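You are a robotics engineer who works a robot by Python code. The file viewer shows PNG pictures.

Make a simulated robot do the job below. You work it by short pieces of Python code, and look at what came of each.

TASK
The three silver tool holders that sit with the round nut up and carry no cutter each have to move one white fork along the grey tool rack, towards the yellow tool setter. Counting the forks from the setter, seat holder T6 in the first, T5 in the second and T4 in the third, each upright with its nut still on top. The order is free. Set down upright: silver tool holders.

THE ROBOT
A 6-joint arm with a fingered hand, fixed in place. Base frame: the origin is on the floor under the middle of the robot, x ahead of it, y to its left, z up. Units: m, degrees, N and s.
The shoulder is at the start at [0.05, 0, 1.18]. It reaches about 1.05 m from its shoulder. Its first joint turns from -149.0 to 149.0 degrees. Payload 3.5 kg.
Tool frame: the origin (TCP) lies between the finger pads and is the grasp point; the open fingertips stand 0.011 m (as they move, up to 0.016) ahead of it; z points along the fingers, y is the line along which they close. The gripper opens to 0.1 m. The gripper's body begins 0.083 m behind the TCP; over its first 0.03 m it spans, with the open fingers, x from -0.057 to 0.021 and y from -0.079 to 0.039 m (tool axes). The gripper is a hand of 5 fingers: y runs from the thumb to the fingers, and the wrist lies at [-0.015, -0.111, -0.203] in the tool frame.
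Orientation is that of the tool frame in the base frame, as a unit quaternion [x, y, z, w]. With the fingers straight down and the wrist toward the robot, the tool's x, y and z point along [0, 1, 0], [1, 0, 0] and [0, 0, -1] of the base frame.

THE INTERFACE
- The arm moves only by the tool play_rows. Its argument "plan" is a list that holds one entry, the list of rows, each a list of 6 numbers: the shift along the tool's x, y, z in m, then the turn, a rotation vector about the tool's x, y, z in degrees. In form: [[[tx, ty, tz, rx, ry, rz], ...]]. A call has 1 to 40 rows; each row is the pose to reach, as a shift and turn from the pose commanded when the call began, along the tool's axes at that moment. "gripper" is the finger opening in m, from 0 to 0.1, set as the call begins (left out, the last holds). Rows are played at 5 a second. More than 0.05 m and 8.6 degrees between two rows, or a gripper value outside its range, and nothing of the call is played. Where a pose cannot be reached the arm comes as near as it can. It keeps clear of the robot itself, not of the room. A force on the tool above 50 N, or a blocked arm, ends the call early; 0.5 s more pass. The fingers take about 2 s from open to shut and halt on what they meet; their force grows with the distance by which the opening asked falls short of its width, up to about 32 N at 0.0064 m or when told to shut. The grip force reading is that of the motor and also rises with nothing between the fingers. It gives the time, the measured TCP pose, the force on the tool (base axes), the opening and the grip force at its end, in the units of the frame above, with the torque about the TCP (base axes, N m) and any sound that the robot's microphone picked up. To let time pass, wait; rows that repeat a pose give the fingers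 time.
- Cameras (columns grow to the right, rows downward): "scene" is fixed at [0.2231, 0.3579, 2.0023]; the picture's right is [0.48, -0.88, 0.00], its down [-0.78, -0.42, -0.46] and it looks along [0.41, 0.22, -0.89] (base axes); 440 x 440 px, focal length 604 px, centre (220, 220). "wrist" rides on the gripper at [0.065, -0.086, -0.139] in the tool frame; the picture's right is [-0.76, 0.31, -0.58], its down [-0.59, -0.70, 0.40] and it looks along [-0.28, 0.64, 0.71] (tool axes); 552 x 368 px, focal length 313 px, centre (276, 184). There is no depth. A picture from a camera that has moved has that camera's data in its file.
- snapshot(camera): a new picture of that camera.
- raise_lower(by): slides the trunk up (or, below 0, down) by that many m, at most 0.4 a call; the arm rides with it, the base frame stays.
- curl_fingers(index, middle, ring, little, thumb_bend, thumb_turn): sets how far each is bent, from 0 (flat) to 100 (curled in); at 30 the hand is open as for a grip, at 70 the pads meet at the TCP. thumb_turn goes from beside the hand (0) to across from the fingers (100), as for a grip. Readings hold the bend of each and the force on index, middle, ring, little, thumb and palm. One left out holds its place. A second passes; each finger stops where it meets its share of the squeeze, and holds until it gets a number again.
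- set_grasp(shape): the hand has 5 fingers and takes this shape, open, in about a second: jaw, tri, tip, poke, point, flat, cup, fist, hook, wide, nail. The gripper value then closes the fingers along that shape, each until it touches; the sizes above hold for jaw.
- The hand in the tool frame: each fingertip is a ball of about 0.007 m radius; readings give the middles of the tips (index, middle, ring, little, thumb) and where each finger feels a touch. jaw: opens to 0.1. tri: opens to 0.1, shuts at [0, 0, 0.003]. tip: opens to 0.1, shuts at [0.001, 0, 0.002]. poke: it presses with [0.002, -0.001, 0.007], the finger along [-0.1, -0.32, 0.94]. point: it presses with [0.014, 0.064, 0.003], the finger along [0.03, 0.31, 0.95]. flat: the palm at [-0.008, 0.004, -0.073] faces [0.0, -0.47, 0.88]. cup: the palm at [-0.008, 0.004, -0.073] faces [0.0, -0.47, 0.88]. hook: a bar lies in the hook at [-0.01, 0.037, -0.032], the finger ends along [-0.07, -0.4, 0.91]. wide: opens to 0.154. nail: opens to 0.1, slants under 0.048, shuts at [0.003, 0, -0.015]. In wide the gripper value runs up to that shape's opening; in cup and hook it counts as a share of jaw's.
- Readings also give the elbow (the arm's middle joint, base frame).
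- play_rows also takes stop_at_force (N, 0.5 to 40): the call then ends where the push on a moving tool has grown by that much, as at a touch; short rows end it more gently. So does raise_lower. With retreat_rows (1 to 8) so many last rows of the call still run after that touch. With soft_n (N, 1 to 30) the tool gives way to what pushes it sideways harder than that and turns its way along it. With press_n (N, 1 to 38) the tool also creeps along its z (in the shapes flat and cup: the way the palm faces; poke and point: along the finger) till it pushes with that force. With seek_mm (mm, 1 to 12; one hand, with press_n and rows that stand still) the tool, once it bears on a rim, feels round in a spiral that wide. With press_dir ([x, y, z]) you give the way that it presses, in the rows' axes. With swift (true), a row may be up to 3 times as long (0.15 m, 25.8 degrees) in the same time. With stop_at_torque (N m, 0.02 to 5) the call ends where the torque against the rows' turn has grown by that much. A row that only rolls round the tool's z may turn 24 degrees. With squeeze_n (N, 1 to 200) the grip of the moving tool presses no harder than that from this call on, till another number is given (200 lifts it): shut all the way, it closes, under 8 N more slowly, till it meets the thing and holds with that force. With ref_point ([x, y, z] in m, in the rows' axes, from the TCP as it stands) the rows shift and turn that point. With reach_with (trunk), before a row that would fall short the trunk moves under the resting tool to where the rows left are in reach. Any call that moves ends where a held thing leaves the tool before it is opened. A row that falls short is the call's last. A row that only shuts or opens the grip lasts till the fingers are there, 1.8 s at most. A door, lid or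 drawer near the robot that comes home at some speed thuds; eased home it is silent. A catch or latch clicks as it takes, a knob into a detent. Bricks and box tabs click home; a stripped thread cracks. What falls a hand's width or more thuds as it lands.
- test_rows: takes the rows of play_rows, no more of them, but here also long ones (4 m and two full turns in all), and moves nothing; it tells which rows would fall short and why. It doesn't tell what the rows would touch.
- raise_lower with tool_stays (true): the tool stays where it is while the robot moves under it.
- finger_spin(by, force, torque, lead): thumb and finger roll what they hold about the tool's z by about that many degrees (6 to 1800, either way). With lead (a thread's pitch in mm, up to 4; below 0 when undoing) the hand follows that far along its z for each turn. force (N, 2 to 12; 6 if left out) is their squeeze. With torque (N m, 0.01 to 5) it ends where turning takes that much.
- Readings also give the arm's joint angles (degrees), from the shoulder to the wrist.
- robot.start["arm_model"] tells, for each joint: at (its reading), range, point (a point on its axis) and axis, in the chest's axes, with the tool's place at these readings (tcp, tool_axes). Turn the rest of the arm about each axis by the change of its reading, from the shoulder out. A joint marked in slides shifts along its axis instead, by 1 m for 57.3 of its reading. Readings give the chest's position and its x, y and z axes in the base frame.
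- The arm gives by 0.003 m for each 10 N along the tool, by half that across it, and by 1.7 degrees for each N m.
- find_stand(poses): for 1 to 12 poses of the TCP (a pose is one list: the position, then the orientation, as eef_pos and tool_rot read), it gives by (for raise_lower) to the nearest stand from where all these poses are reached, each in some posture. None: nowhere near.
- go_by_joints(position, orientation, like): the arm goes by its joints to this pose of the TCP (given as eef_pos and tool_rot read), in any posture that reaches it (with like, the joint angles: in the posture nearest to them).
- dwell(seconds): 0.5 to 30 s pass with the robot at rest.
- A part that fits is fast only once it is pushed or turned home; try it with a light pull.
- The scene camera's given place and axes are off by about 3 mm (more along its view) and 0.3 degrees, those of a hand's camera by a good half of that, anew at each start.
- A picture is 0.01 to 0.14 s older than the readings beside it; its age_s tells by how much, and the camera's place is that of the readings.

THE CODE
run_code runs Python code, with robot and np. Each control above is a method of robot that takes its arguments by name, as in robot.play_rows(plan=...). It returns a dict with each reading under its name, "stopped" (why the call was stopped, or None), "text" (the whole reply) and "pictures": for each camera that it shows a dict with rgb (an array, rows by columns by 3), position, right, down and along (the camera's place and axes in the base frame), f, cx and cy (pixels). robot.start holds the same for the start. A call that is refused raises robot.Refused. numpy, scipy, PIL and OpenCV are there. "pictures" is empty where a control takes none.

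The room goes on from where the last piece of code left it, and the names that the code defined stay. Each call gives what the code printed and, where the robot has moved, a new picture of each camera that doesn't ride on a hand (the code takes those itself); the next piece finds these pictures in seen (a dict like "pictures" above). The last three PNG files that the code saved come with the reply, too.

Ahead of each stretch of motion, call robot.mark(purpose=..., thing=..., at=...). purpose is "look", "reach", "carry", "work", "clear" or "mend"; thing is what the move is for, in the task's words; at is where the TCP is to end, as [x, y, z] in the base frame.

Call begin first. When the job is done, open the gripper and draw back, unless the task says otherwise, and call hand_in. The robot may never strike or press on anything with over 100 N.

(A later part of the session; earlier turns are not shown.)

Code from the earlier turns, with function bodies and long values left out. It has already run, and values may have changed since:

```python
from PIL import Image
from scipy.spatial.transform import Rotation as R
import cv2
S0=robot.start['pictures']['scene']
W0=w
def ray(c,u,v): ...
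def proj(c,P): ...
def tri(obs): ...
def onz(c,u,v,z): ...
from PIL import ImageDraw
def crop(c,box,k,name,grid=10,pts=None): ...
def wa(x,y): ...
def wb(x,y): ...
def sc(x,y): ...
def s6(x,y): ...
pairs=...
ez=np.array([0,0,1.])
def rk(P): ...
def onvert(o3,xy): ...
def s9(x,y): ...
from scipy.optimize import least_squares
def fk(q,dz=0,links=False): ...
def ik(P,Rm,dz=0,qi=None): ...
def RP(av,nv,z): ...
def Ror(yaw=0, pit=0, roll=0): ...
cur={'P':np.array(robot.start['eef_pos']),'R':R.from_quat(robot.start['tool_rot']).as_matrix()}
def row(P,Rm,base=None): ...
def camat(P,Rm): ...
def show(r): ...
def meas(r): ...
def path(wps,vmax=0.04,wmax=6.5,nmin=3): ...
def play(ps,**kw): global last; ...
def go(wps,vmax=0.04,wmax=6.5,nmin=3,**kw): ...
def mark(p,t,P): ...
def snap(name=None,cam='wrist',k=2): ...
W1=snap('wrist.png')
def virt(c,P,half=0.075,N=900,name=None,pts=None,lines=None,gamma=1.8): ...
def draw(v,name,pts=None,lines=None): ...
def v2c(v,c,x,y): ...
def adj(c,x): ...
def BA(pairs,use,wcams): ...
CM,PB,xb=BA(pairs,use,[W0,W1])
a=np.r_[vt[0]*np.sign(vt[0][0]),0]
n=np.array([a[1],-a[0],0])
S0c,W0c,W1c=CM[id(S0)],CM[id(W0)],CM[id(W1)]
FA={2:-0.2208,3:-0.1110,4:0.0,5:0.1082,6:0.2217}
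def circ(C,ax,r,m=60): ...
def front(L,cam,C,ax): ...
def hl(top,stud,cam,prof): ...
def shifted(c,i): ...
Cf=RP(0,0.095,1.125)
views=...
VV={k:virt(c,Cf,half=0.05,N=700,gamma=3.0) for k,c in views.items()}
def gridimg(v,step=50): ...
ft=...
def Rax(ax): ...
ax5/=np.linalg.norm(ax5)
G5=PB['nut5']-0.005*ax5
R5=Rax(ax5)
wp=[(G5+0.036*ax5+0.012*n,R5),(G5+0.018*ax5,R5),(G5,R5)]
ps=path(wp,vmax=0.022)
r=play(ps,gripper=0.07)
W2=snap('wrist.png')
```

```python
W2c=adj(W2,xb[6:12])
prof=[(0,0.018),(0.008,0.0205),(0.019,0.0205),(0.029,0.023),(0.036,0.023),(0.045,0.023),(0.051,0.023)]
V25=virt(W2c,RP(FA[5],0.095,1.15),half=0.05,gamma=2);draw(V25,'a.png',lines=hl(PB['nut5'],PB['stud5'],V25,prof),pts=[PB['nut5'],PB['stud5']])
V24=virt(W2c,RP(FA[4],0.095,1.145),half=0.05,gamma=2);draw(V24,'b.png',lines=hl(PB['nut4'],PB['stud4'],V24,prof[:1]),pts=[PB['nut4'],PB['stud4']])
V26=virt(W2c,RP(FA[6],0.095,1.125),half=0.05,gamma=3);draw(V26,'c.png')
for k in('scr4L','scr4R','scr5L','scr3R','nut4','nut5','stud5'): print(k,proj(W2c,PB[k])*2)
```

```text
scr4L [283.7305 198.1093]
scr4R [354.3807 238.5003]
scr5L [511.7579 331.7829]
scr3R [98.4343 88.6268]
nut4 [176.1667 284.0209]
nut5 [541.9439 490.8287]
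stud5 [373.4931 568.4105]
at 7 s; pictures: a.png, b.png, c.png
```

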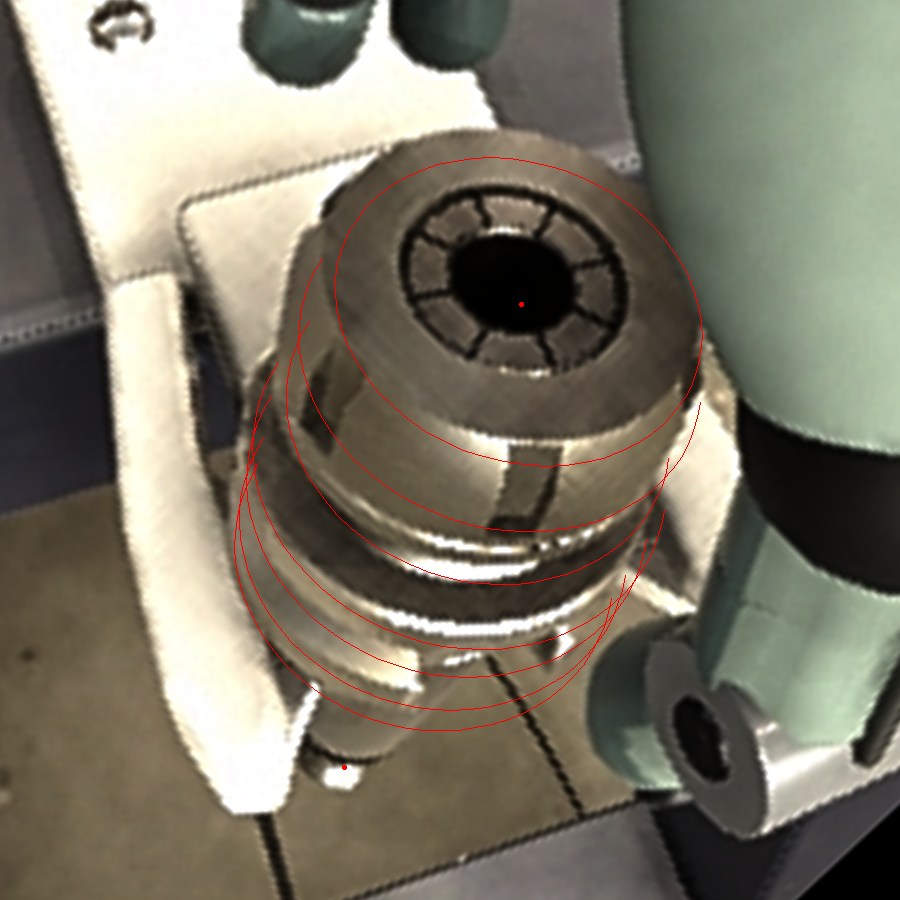

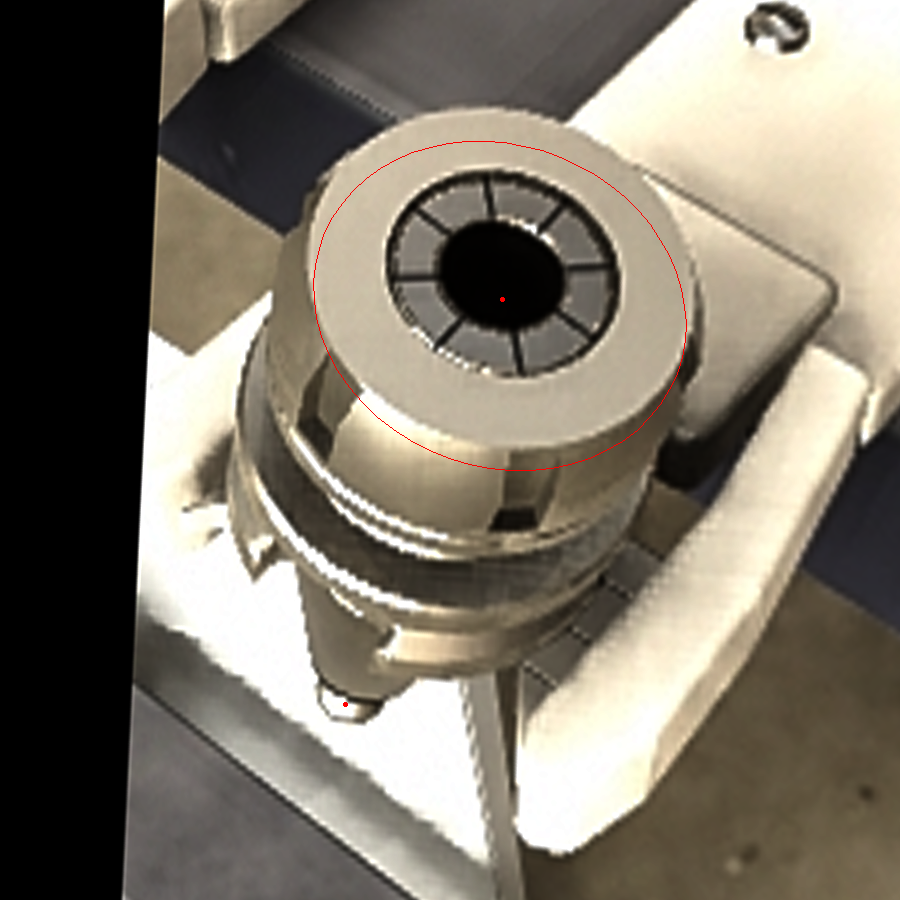

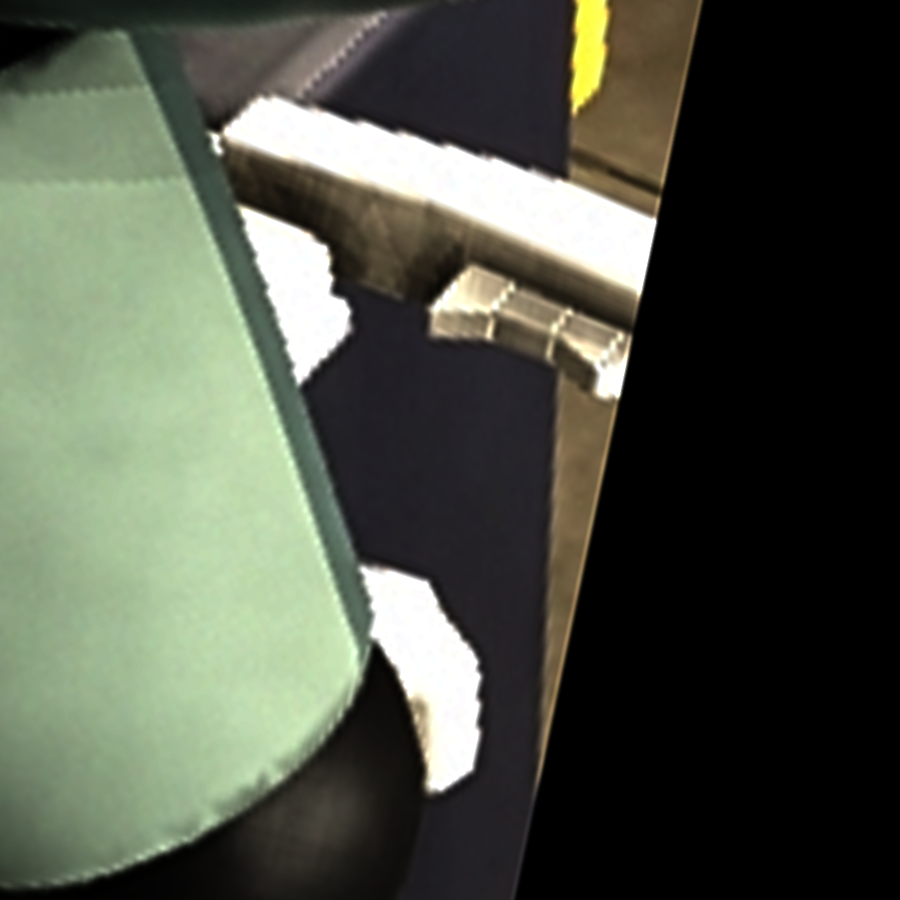

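```python
rr=robot.snapshot(camera='wrist');W2b=rr['pictures']['wrist']
print(rr['text'])
for c in (W1,W2,W2b): print({k:v for k,v in c.items() if k!='rgb'})
g=lambda c:cv2.cvtColor(c['rgb'],cv2.COLOR_RGB2GRAY).astype(np.float32)[:300,:280]
print(cv2.phaseCorrelate(g(W2),g(W2b)))
crop(W2b,(0,0,200,200),6,'a.png');crop(W2b,(130,140,330,340),6,'b.png')
```

```text
taken
{'position': array([0.4427, 0.5127, 1.352 ]), 'right': array([ 0.7532, -0.3137,  0.5783]), 'down': array([-0.0766, -0.9149, -0.3964]), 'along': array([ 0.6534,  0.2542, -0.7131]), 'f': 313.4, 'cx': 276.0, 'cy': 184.0, 'age_s': 0.023}
{'position': array([0.5295, 0.5388, 1.3231]), 'right': array([ 0.8079, -0.3986,  0.434 ]), 'down': array([-0.1304, -0.8392, -0.528 ]), 'along': array([ 0.5747,  0.37  , -0.7299]), 'f': 313.4, 'cx': 276.0, 'cy': 184.0, 'age_s': 0.048}
{'position': array([0.5295, 0.5388, 1.3231]), 'right': array([ 0.8079, -0.3986,  0.434 ]), 'down': array([-0.1304, -0.8392, -0.528 ]), 'along': array([ 0.5747,  0.37  , -0.7299]), 'f': 313.4, 'cx': 276.0, 'cy': 184.0, 'age_s': 0.048}
((-0.001651127460547741, -0.000519298811553881), 0.9964580239410754)
at 7 s; pictures: a.png, b.png
```

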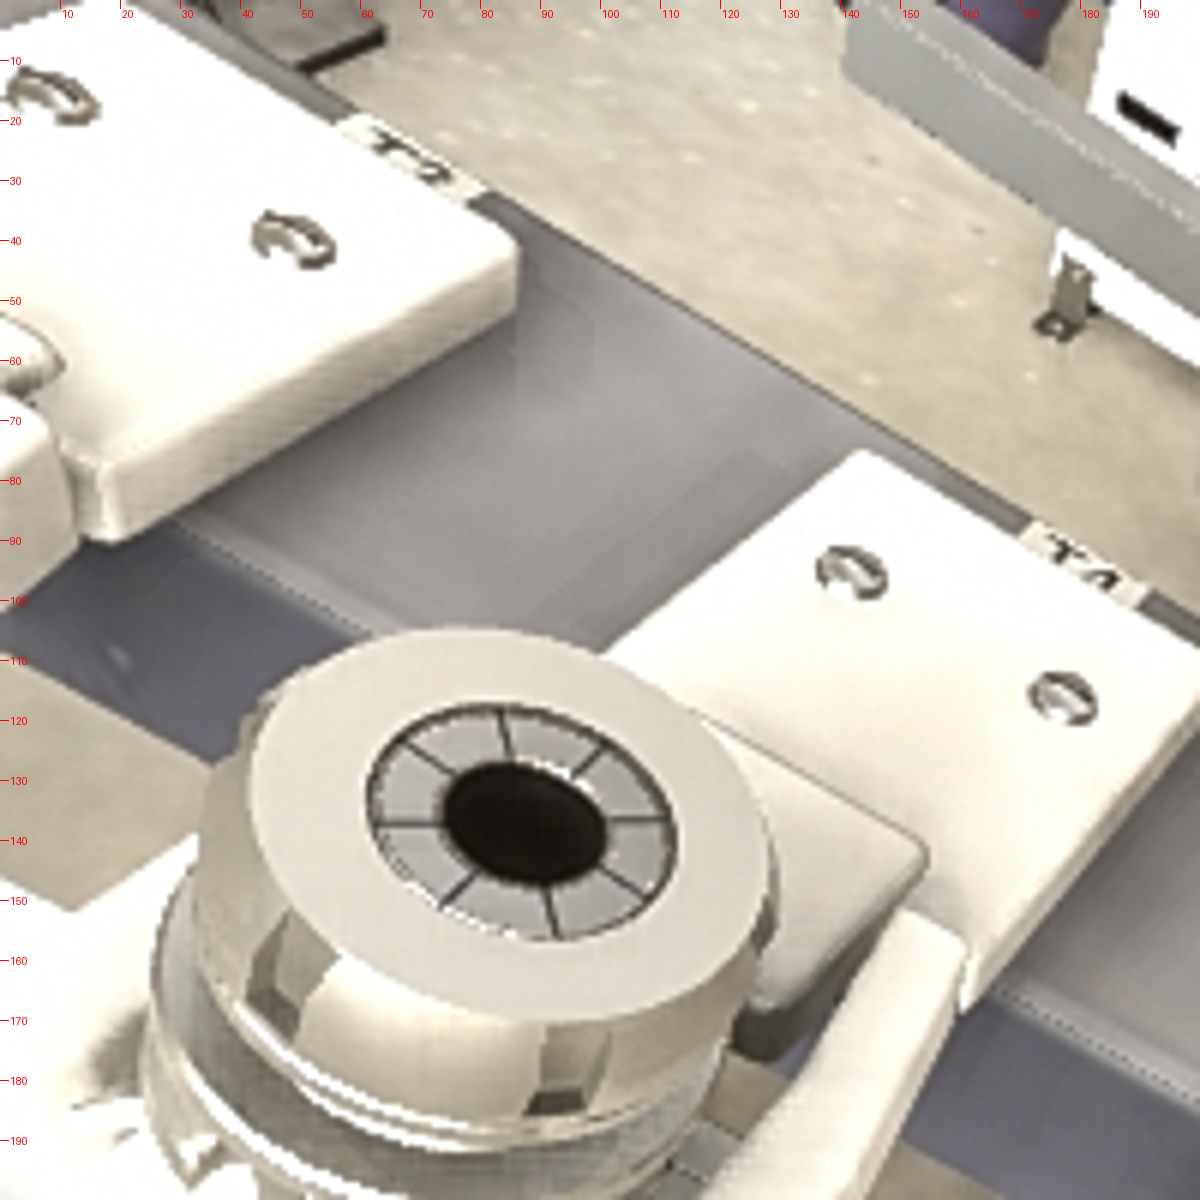

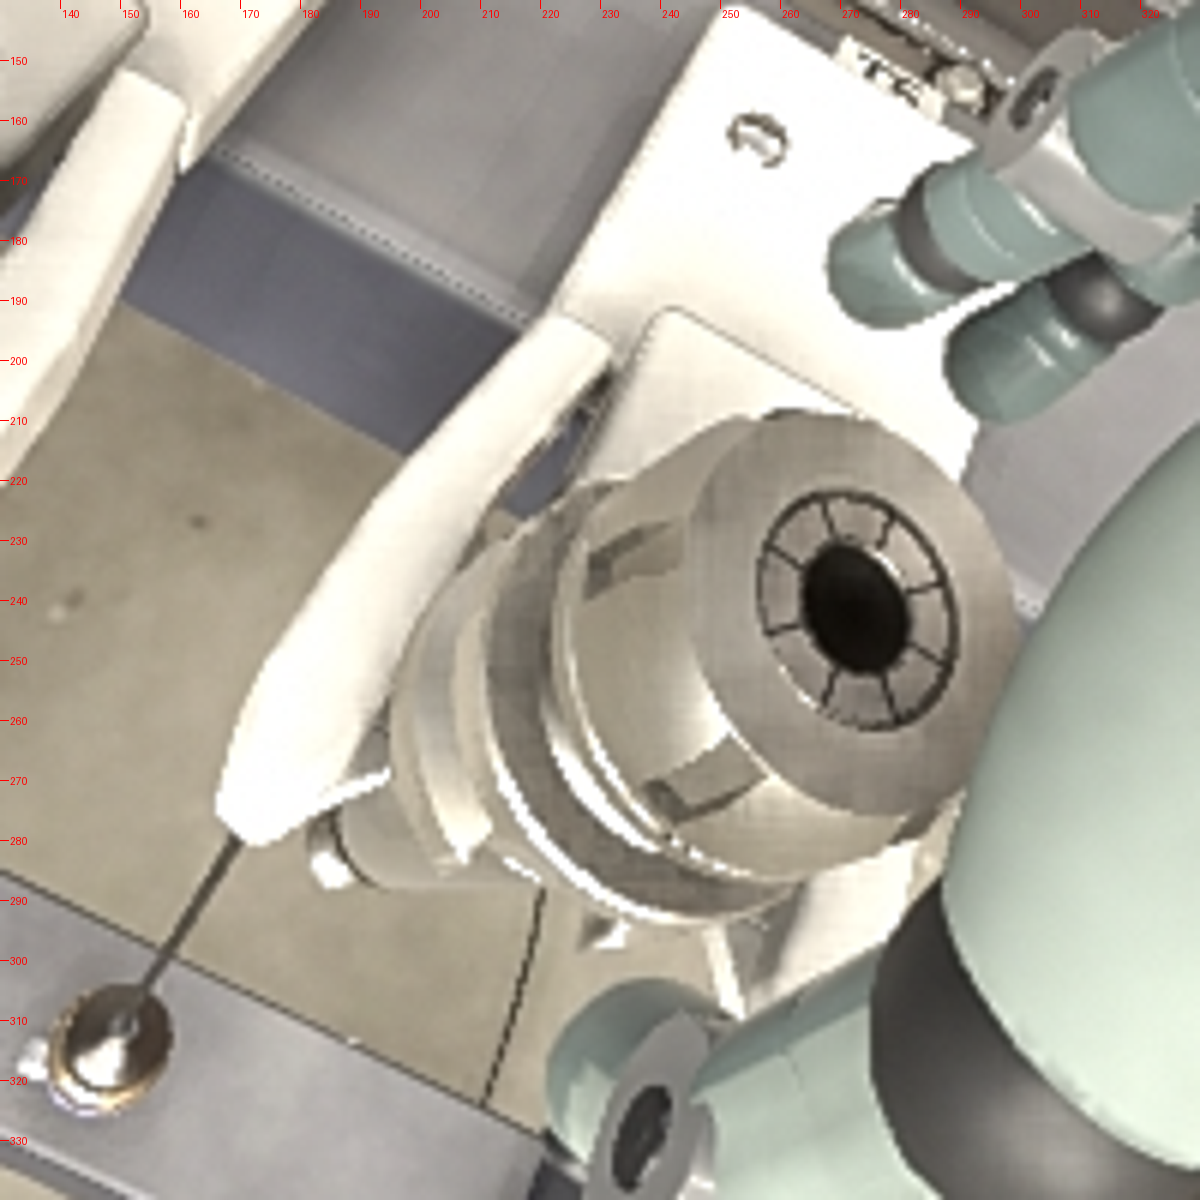

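```python
def A6(x,y): return (W2,x/6,y/6)
def B6(x,y): return (W2,130+x/6,140+y/6)
pairs['scr3R'].append(A6(293,240));pairs['scr4L'].append(A6(852,572));pairs['scr4R'].append(A6(1063,698))
pairs['scr3L']=[sc(504,342),A6(52,96)]
pairs['scr5L'].append(B6(758,140));pairs['nut4'].append(A6(523,821));pairs['nut5'].append(B6(857,609))
use=[k for k in pairs if not k.startswith('tip') and k!='ant']
def BA(pairs,use,wcams,sp=0.001,sr=0.002):
    P0=np.array([tri(pairs[k])[0] for k in use]);nw=len(wcams)
    def cams(x):
        m={id(S0):adj(S0,x[:6])}
        for i,c in enumerate(wcams): m[id(c)]=adj(c,x[6:12]+x[12+6*i:18+6*i])
        return m
    def f(x):
        m=cams(x);P=x[12+6*nw:].reshape(-1,3);res=[]
        for k,p in zip(use,P):
            for c,u,v in pairs[k]: res+=list((proj(m[id(c)],p)-[u,v])/(0.4 if k[:3]=='scr' or k[:3]=='nut' else 0.8))
        res+=list(x[:6]/[.003,.003,.005,.005,.005,.005])+list(x[6:12]/[.0017,.0017,.003,.003,.003,.003])
        for i in range(nw): res+=list(x[12+6*i:18+6*i]/[sp,sp,sp,sr,sr,sr])
        zs=[p[2] for k,p in zip(use,P) if k[:3]=='scr'];res+=list((np.array(zs)-np.mean(zs))/0.0003)
        return np.array(res)
    s=least_squares(f,np.r_[np.zeros(12+6*nw),P0.ravel()],x_scale=0.001)
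    print('cost',s.cost,'scene',s.x[:6],'wrist',s.x[6:12]);print(s.x[12:12+6*nw].reshape(-1,6))
    return cams(s.x),dict(zip(use,s.x[12+6*nw:].reshape(-1,3))),s.x
CM2,PB2,xb2=BA(pairs,use,[W0,W1,W2])
for k in use: print(k,rk(PB2[k]),np.round([proj(CM2[id(c)],PB2[k])-[u,v] for c,u,v in pairs[k]],1).tolist())
Pm,Rm=meas(last)
for t in np.array(last['fingertips'])[[0,1,4]]: print(proj(W2,Pm+Rm@t),proj(adj(W2,xb2[6:12]),Pm+Rm@t))
# nut top in the tool frame by way of the mount-corrected camera
c_true=CM2[id(W2)];c_rep=adj(W2,xb2[6:12])
M=lambda c:np.stack([c['right'],c['down'],c['along']],1)
for k in('nut5','stud5'):
    pc=M(c_true).T@(PB2[k]-c_true['position']);print(k,'tool frame',Rm.T@(c_rep['position']+M(c_rep)@pc-Pm))
```

```text
cost 11.655801093847298 scene [ 0.0012 -0.0023 -0.0019  0.0011 -0.0028 -0.0003] wrist [-0.0009  0.0001 -0.0012  0.0002  0.0014 -0.0013]
[[-0.0002 -0.0002  0.0004 -0.0007 -0.0003  0.0002]
 [ 0.0003 -0.0007 -0.0011  0.0014  0.001   0.0005]
 [-0.0004  0.001   0.0006 -0.0006 -0.0001 -0.0012]]
nut3 [-0.1106  0.1061  1.1788] [[-0.0, -0.1], [0.0, 0.1]]
nut4 [0.0065 0.0959 1.1806] [[0.1, -0.5], [-0.0, 0.2], [-0.2, 0.0], [0.1, 0.0]]
nut5 [0.1139 0.0975 1.182 ] [[-0.1, -0.6], [0.3, 0.2], [-0.1, 0.0]]
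stud3 [-0.1105  0.1072  1.0571] [[-0.0, -0.2], [-0.0, -0.7], [-0.3, 0.3]]
stud4 [-0.0193  0.0965  1.0629] [[0.1, 0.0], [-0.2, -0.7], [-0.2, 0.3]]
stud5 [0.0907 0.0934 1.0618] [[0.0, -0.1], [-0.2, -0.3], [-0.1, 0.3]]
scr2R [-0.2058 -0.0003  1.1262] [[-0.1, 0.1], [0.0, -0.1]]
scr3R [-0.096  -0.0001  1.1261] [[0.0, -0.0], [-0.1, 0.2], [0.3, -0.2], [-0.1, 0.2]]
scr4L [-0.0168 -0.0001  1.1262] [[0.0, 0.0], [-0.0, -0.0], [0.1, -0.2], [-0.1, 0.1]]
scr4R [ 0.0151 -0.0004  1.1262] [[-0.1, 0.4], [-0.0, -0.1], [-0.1, 0.1], [0.1, -0.2]]
scr5L [ 0.0915 -0.0004  1.1262] [[-0.0, 0.1], [0.1, 0.2], [0.1, -0.0], [0.1, -0.1]]
scr5R [ 0.1233 -0.0009  1.1261] [[0.2, -0.0], [-0.0, -0.1], [-0.1, -0.0]]
scr6L [ 0.2048 -0.0007  1.1262] [[0.0, 0.3], [-0.1, -0.1], [0.1, -0.1]]
scr6R [ 0.2371 -0.0013  1.1263] [[-0.2, 0.4], [0.0, -0.2]]
drill2 [-0.221   0.0956  0.9848] [[0.1, 0.4], [-0.2, -0.4]]
b1 [0.2479 0.0946 0.0102] [[-0.2, 0.2], [-0.0, -0.1], [0.2, 0.1]]
b2 [0.3688 0.0952 0.0144] [[-0.1, 0.0], [-0.0, 0.1], [0.1, 0.1]]
b3 [-0.4631  0.0924 -0.0029] [[0.0, 0.4], [-0.0, -0.4]]
b4 [-0.3395  0.0959  0.0093] [[0.0, 0.3], [-0.0, -0.4]]
scr3L [-0.1282 -0.0004  1.1262] [[-0.0, -0.0], [-0.0, 0.0]]
[272.0281 186.6147] [273.0057 186.4375]
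[293.3299 200.2159] [294.1363 199.9949]
[231.5705 324.8256] [233.1804 323.4664]
nut5 tool frame [ 0.0002  0.0004 -0.007 ]
stud5 tool frame [0.0001 0.0003 0.1155]
at 7 s; pictures: none, as the robot has not moved
```

```python
PB=PB2
FA={2:-0.2216,3:-0.1121,4:-0.0008,5:0.1074,6:0.2209}
Pg=cur['P']+cur['R'][:,2]*0.0025
r=play([(Pg,cur['R'])]*5,gripper=0.0,squeeze_n=30)
print(r['text'])
W3=snap('wrist.png')
```

```text
clock: 8.6 | eef_pos: [0.6187, 0.577, 1.1738] | wrist_force: [1.0, 0.4, -0.3] | wrist_torque: [-0.03, 0.02, -0.01] | opening: 0.0387 | grip_force: 0.0 | finger forces: [0.5, 0.3, 0.0, 0.0, 0.2, 0.0] | stopped: None | rack [0.1119 0.097  1.1738]
    ['mean force: [-0.04, -0.03, 0.04]', 'touch: [[0.0068, 0.019, 0.0043], [-0.0062, 0.0167, 0.0043], -, -, -]', "joints allow a turn about the tool's z of: [90.0, -60.0]"]
clock: 8.6
eef_pos: [0.6187, 0.577, 1.1738]
tool_rot: [0.38, 0.92, 0.053, -0.079]
wrist_force: [1.0, 0.4, -0.3]
mean force: [-0.04, -0.03, 0.04]
wrist_torque: [-0.03, 0.02, -0.01]
opening: 0.0387
grip_force: 0.0
shape: tri
bend: [56.0, 57.0, 93.0, 96.0, 53.0, 100.0]
finger forces: [0.5, 0.3, 0.0, 0.0, 0.2, 0.0]
fingertips: [[0.0083, 0.0238, 0.0039], [-0.0094, 0.0235, 0.004], [-0.0238, -0.0181, -0.041], [-0.0333, -0.0159, -0.0486], [-0.0004, -0.0309, 0.0028]]
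touch: [[0.0068, 0.019, 0.0043], [-0.0062, 0.0167, 0.0043], -, -, -]
joint angles: [-41.0, 105.2, 0.0, 13.5, 12.1, -66.5, -1.3]
elbow: [0.4996, 0.388, 1.3406]
joints allow a turn about the tool's z of: [90.0, -60.0]
trunk travel left (down, up): [-0.675, 0.035]
chest position: [0.0003, 0.0022, 1.1785]
chest axes: [[1.0, 0.0, -0.0007], [0.0, 1.0, -0.0018], [0.0007, 0.0018, 1.0]]
at 9 s; pictures: scene, wrist.png
```

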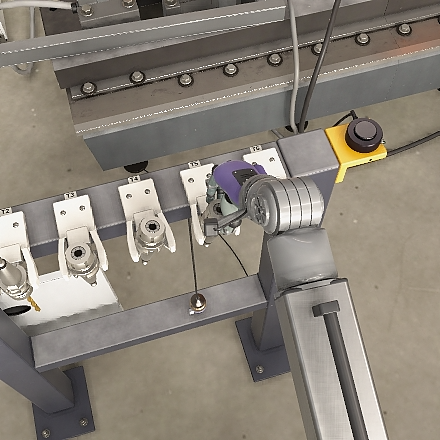

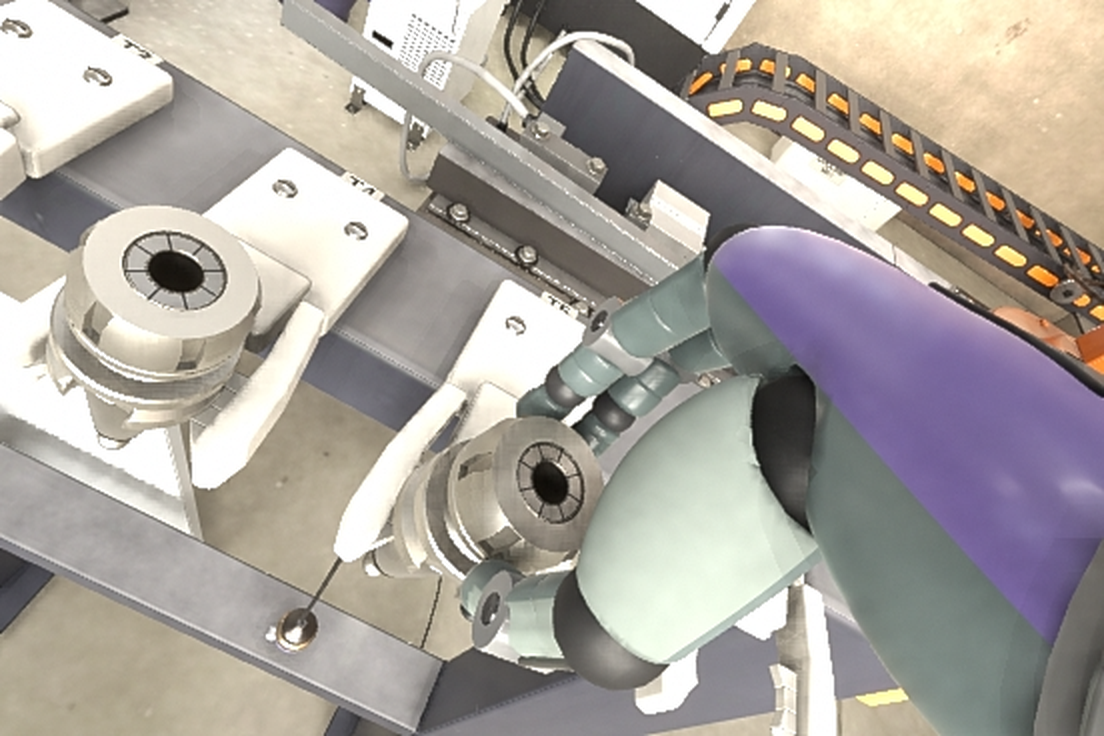

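```python
r=robot.dwell(seconds=0.5);last=r;print(r['text'])
W3=snap('wrist.png')
```

```text
clock: 9.1
eef_pos: [0.6192, 0.5767, 1.1735]
tool_rot: [0.38, 0.92, 0.053, -0.079]
wrist_force: [0.8, -1.3, 0.1]
mean force: [0.91, 0.4, 0.57]
wrist_torque: [0.04, 0.0, -0.04]
opening: 0.0311
grip_force: 29.7
shape: tri
bend: [58.0, 59.0, 95.0, 97.0, 55.0, 100.0]
finger forces: [10.8, 10.6, 0.0, 0.0, 20.2, 0.0]
fingertips: [[0.0093, 0.0223, 0.0045], [-0.0085, 0.0198, 0.0035], [-0.0244, -0.0169, -0.0428], [-0.0335, -0.0169, -0.0513], [0.0003, -0.0268, 0.0034]]
touch: [[0.0078, 0.018, 0.0035], [-0.0061, 0.0171, 0.0042], -, -, [0.0007, -0.0234, 0.0038]]
joint angles: [-41.0, 105.2, 0.0, 13.5, 12.1, -66.5, -1.3]
elbow: [0.4984, 0.3905, 1.3392]
trunk travel left (down, up): [-0.675, 0.035]
chest position: [0.0005, 0.0022, 1.1784]
chest axes: [[1.0, -0.0001, -0.0008], [0.0001, 1.0, -0.0018], [0.0008, 0.0018, 1.0]]
at 9 s; pictures: scene, wrist.png
```

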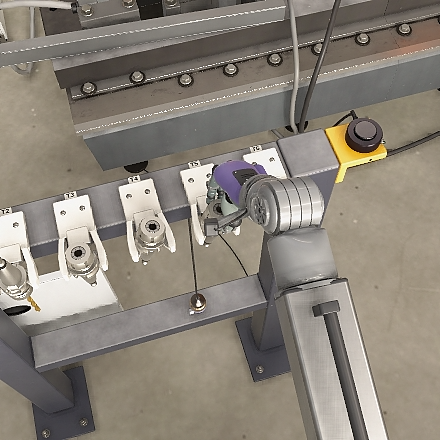

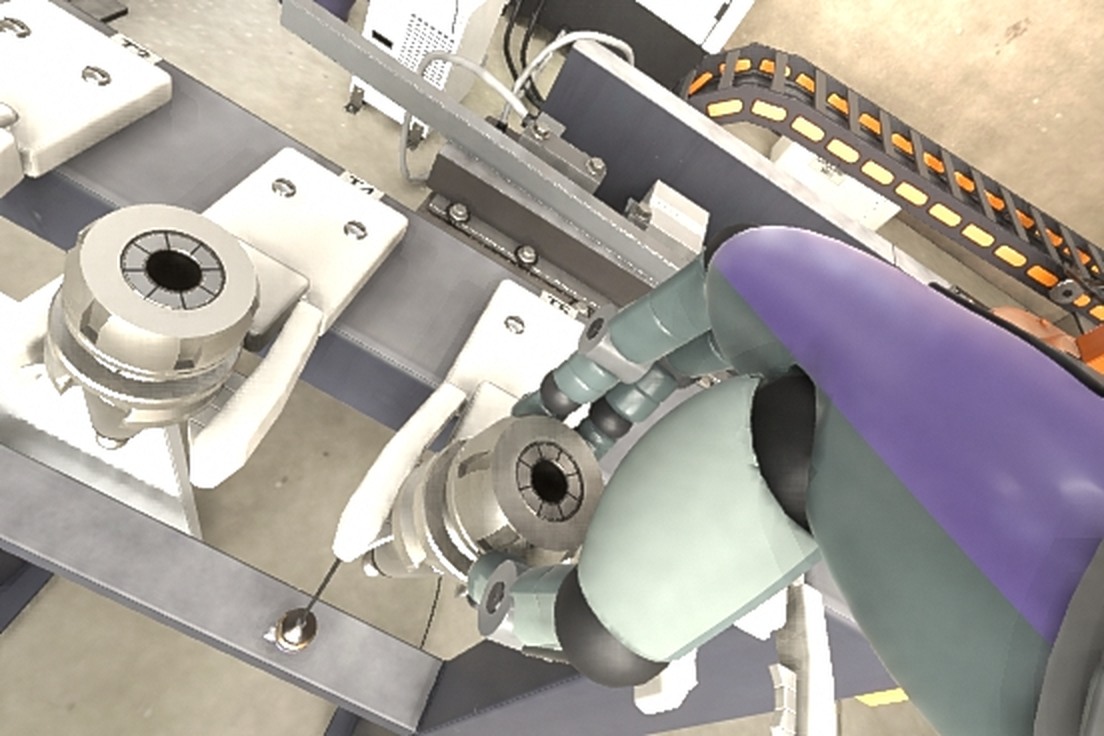

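```python
Pg=cur['P'].copy();Rgr=cur['R'].copy()
mark('carry','holder T6',RP(FA[6],0.096,1.17))
r=play([(Pg+ax5*d,Rgr) for d in(0.004,0.008,0.012,0.016)],stop_at_force=14)
print(r['text'])
W4=snap('wrist.png')
```

```text
clock: 10.4 | eef_pos: [0.6225, 0.5741, 1.1878] | wrist_force: [0.5, -0.3, -5.3] | wrist_torque: [-0.01, -0.04, 0.0] | opening: 0.0252 | grip_force: 30.0 | finger forces: [16.0, 14.9, 0.1, 0.1, 29.5, 0.0] | stopped: None | rack [0.1166 0.0964 1.1878]
    ['touch: [[0.01, 0.0184, 0.0042], [-0.0053, 0.0157, 0.0041], -, -, [0.0024, -0.0233, 0.0031]]', "joints allow a turn about the tool's z of: [80.0, -60.0]"]
clock: 10.4
eef_pos: [0.6225, 0.5741, 1.1878]
tool_rot: [0.38, 0.92, 0.053, -0.079]
wrist_force: [0.5, -0.3, -5.3]
wrist_torque: [-0.01, -0.04, 0.0]
opening: 0.0252
grip_force: 30.0
shape: tri
bend: [58.0, 60.0, 100.0, 100.0, 55.0, 100.0]
finger forces: [16.0, 14.9, 0.1, 0.1, 29.5, 0.0]
fingertips: [[0.011, 0.0225, 0.0042], [-0.0068, 0.0201, 0.0039], [-0.0225, -0.0199, -0.0541], [-0.0319, -0.0167, -0.0623], [0.0012, -0.0268, 0.0035]]
touch: [[0.01, 0.0184, 0.0042], [-0.0053, 0.0157, 0.0041], -, -, [0.0024, -0.0233, 0.0031]]
joint angles: [-40.7, 106.3, 0.0, 13.7, 12.2, -67.7, -1.4]
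elbow: [0.5014, 0.389, 1.354]
joints allow a turn about the tool's z of: [80.0, -60.0]
trunk travel left (down, up): [-0.675, 0.035]
chest position: [0.0013, 0.0034, 1.1797]
chest axes: [[1.0, 0.0, -0.001], [0.0, 1.0, -0.0022], [0.001, 0.0022, 1.0]]
at 11 s; pictures: scene, wrist.png
```

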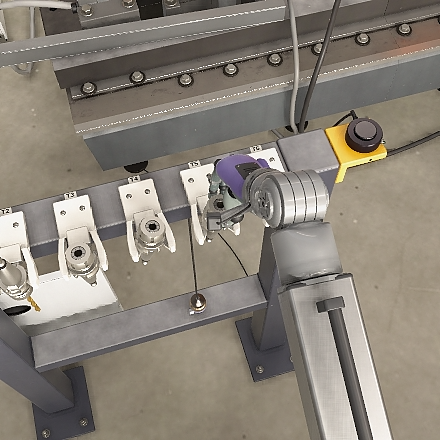

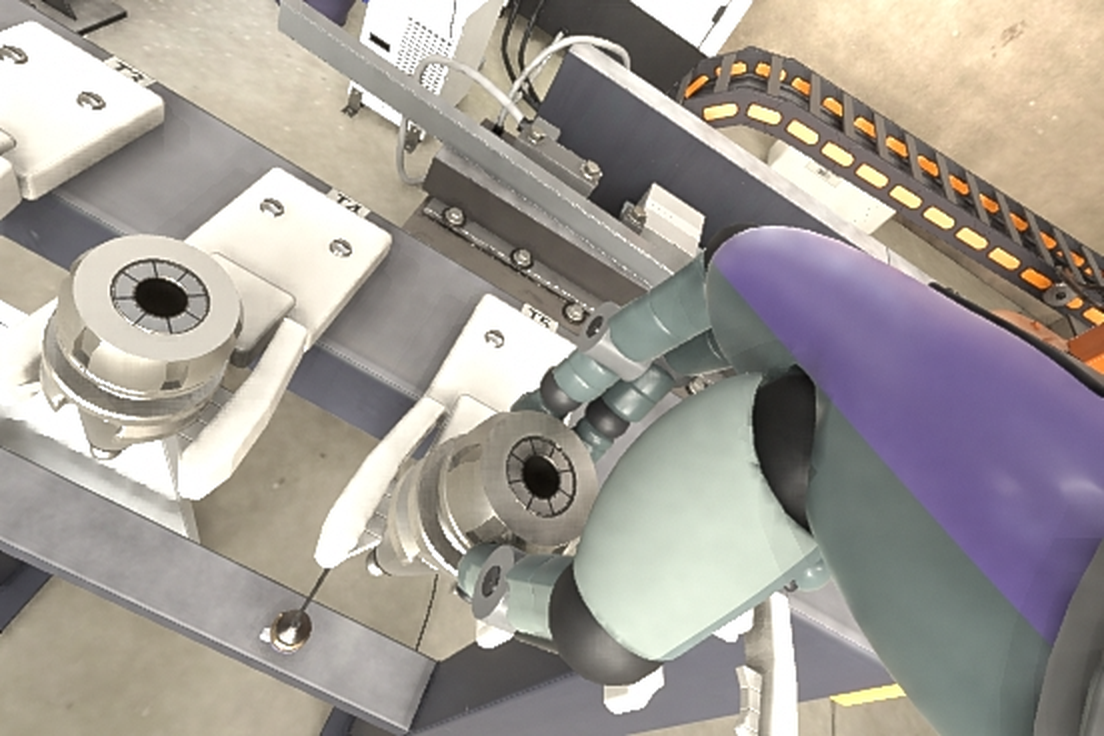

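```python
def Rtilt(t): return Rax(ez*np.cos(np.radians(t))+a*np.sin(np.radians(t)))
print(rk(cur['P']))
aT=FA[6]+0.003
wp=[(RP(0.117,0.097,1.228),Rtilt(5)),(RP(0.122,0.097,1.262),Rtilt(1.5)),(RP(0.168,0.097,1.276),Rtilt(0)),(RP(aT-0.004,0.097,1.262),Rtilt(0)),(RP(aT,0.097,1.235),Rtilt(0)),(RP(aT,0.097,1.203),Rtilt(0))]
ps=path(wp,vmax=0.022)
for p,r_ in ps: print(rk(p),rk(p+r_[:,2]*0.119))
print(robot.test_rows(plan=[[row(p,r_) for p,r_ in ps]])['text'])
```

```text
[0.1158 0.0988 1.1889]
[0.1158 0.0985 1.1935] [0.0952 0.095  1.0763]
[0.116  0.0979 1.2033] [0.0986 0.0958 1.0856]
[0.1165 0.0972 1.2183] [0.1036 0.0968 1.1   ]
[0.1177 0.097  1.2384] [0.1097 0.097  1.1197]
[0.1208 0.097  1.2588] [0.117  0.097  1.1398]
[0.1307 0.097  1.2683] [0.129  0.097  1.1493]
[0.1524 0.097  1.2745] [0.152  0.097  1.1555]
[0.1737 0.097  1.2758] [0.1737 0.097  1.1568]
[0.1968 0.097  1.2724] [0.1968 0.097  1.1534]
[0.2158 0.097  1.2658] [0.2158 0.097  1.1468]
[0.2222 0.097  1.2537] [0.2222 0.097  1.1347]
[0.2239 0.097  1.2324] [0.2239 0.097  1.1134]
[0.2239 0.097  1.2174] [0.2239 0.097  1.0984]
[0.2239 0.097  1.2076] [0.2239 0.097  1.0886]
[0.2239 0.097  1.203 ] [0.2239 0.097  1.084 ]
every row is in reach
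fingertips at the last pose, as now bent (base frame): [[0.708, 0.521, 1.199], [0.717, 0.507, 1.199], [0.701, 0.469, 1.258], [0.709, 0.464, 1.266], [0.677, 0.483, 1.2]]
at 11 s; pictures: scene
```

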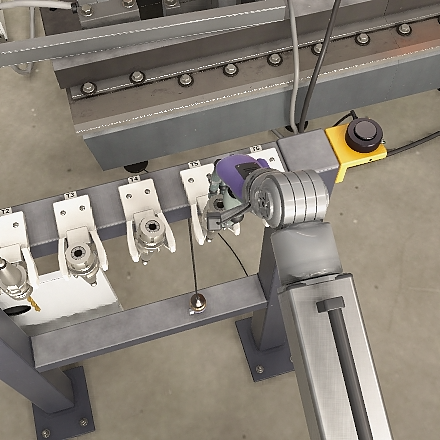

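```python
wp=[(RP(0.117,0.098,1.23),Rtilt(5)),(RP(0.121,0.098,1.267),Rtilt(1.5)),(RP(0.168,0.098,1.281),Rtilt(0)),(RP(aT-0.004,0.098,1.267),Rtilt(0)),(RP(aT-0.001,0.098,1.238),Rtilt(0)),(RP(aT-0.001,0.098,1.203),Rtilt(0))]
r=go(wp,vmax=0.022)
print(r['text'])
W5=snap('wrist.png')
```

```text
clock: 15.1 | eef_pos: [0.6968, 0.5005, 1.202] | wrist_force: [-0.9, 0.7, -4.8] | wrist_torque: [0.05, 0.04, 0.03] | opening: 0.0244 | grip_force: 29.5 | finger forces: [16.3, 12.3, 0.0, 0.0, 28.7, 0.0] | stopped: None | rack [0.2212 0.0961 1.202 ]
    ['touch: [[0.0081, 0.0183, 0.0044], [-0.0088, 0.0161, 0.0034], -, -, [-0.0001, -0.0222, 0.0025]]', "joints allow a turn about the tool's z of: [80.0, -50.0]"]
clock: 15.1
eef_pos: [0.6968, 0.5005, 1.202]
tool_rot: [0.38, 0.925, 0.002, 0.003]
wrist_force: [-0.9, 0.7, -4.8]
wrist_torque: [0.05, 0.04, 0.03]
opening: 0.0244
grip_force: 29.5
shape: tri
bend: [58.0, 60.0, 100.0, 100.0, 57.0, 100.0]
finger forces: [16.3, 12.3, 0.0, 0.0, 28.7, 0.0]
fingertips: [[0.0085, 0.0225, 0.004], [-0.0116, 0.019, 0.0037], [-0.023, -0.0199, -0.0541], [-0.0318, -0.018, -0.0628], [-0.0004, -0.0268, 0.0038]]
touch: [[0.0081, 0.0183, 0.0044], [-0.0088, 0.0161, 0.0034], -, -, [-0.0001, -0.0222, 0.0025]]
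joint angles: [-35.2, 107.9, 0.0, 15.0, 6.3, -71.0, -10.2]
elbow: [0.5481, 0.3528, 1.3775]
joints allow a turn about the tool's z of: [80.0, -50.0]
trunk travel left (down, up): [-0.675, 0.035]
chest position: [0.0014, 0.0032, 1.1798]
chest axes: [[1.0, 0.0, -0.0011], [0.0, 1.0, -0.002], [0.0011, 0.002, 1.0]]
at 15 s; pictures: scene, wrist.png
```

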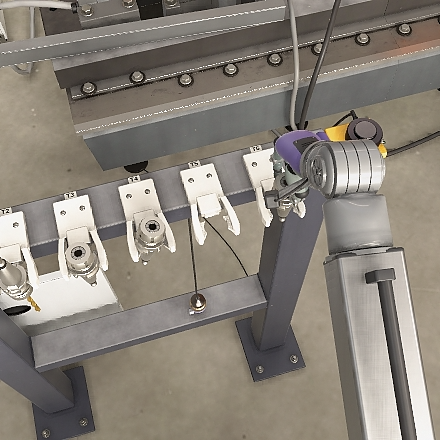

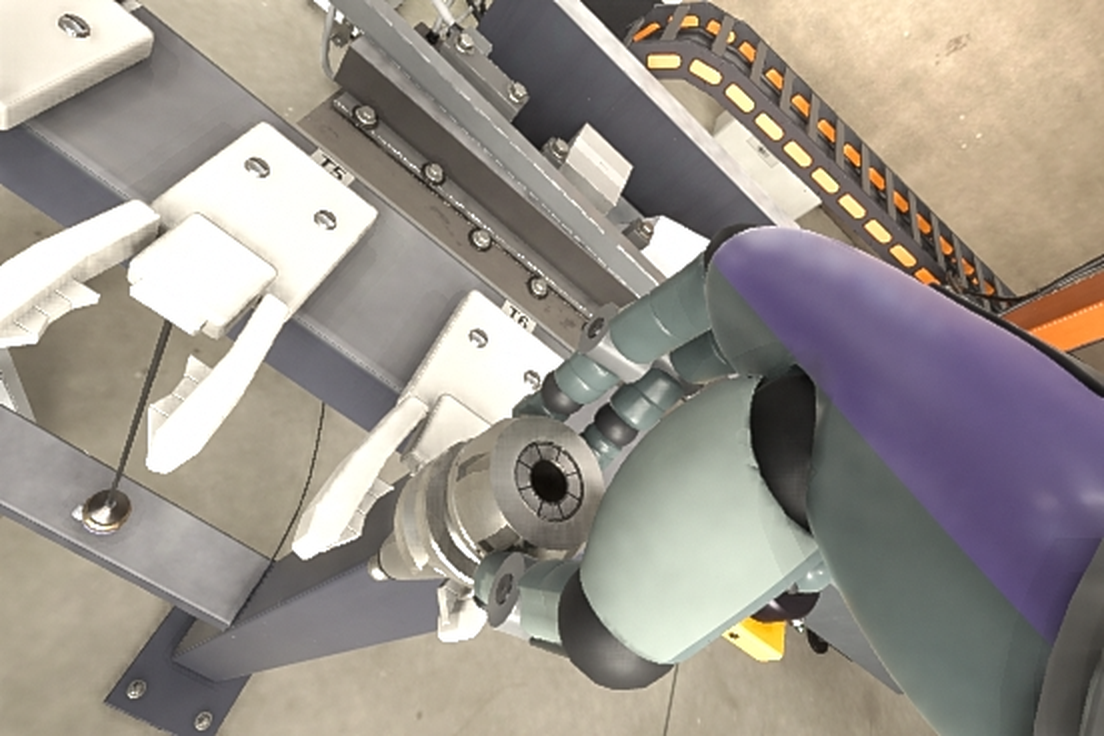

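```python
crop(W5,(0,50,200,250),6,'a.png');crop(W5,(130,140,330,340),6,'b.png')
S5=seen['scene']
crop(S5,(170,140,320,260),8,'c.png')
```

```text
at 15 s; pictures: a.png, b.png, c.png
```

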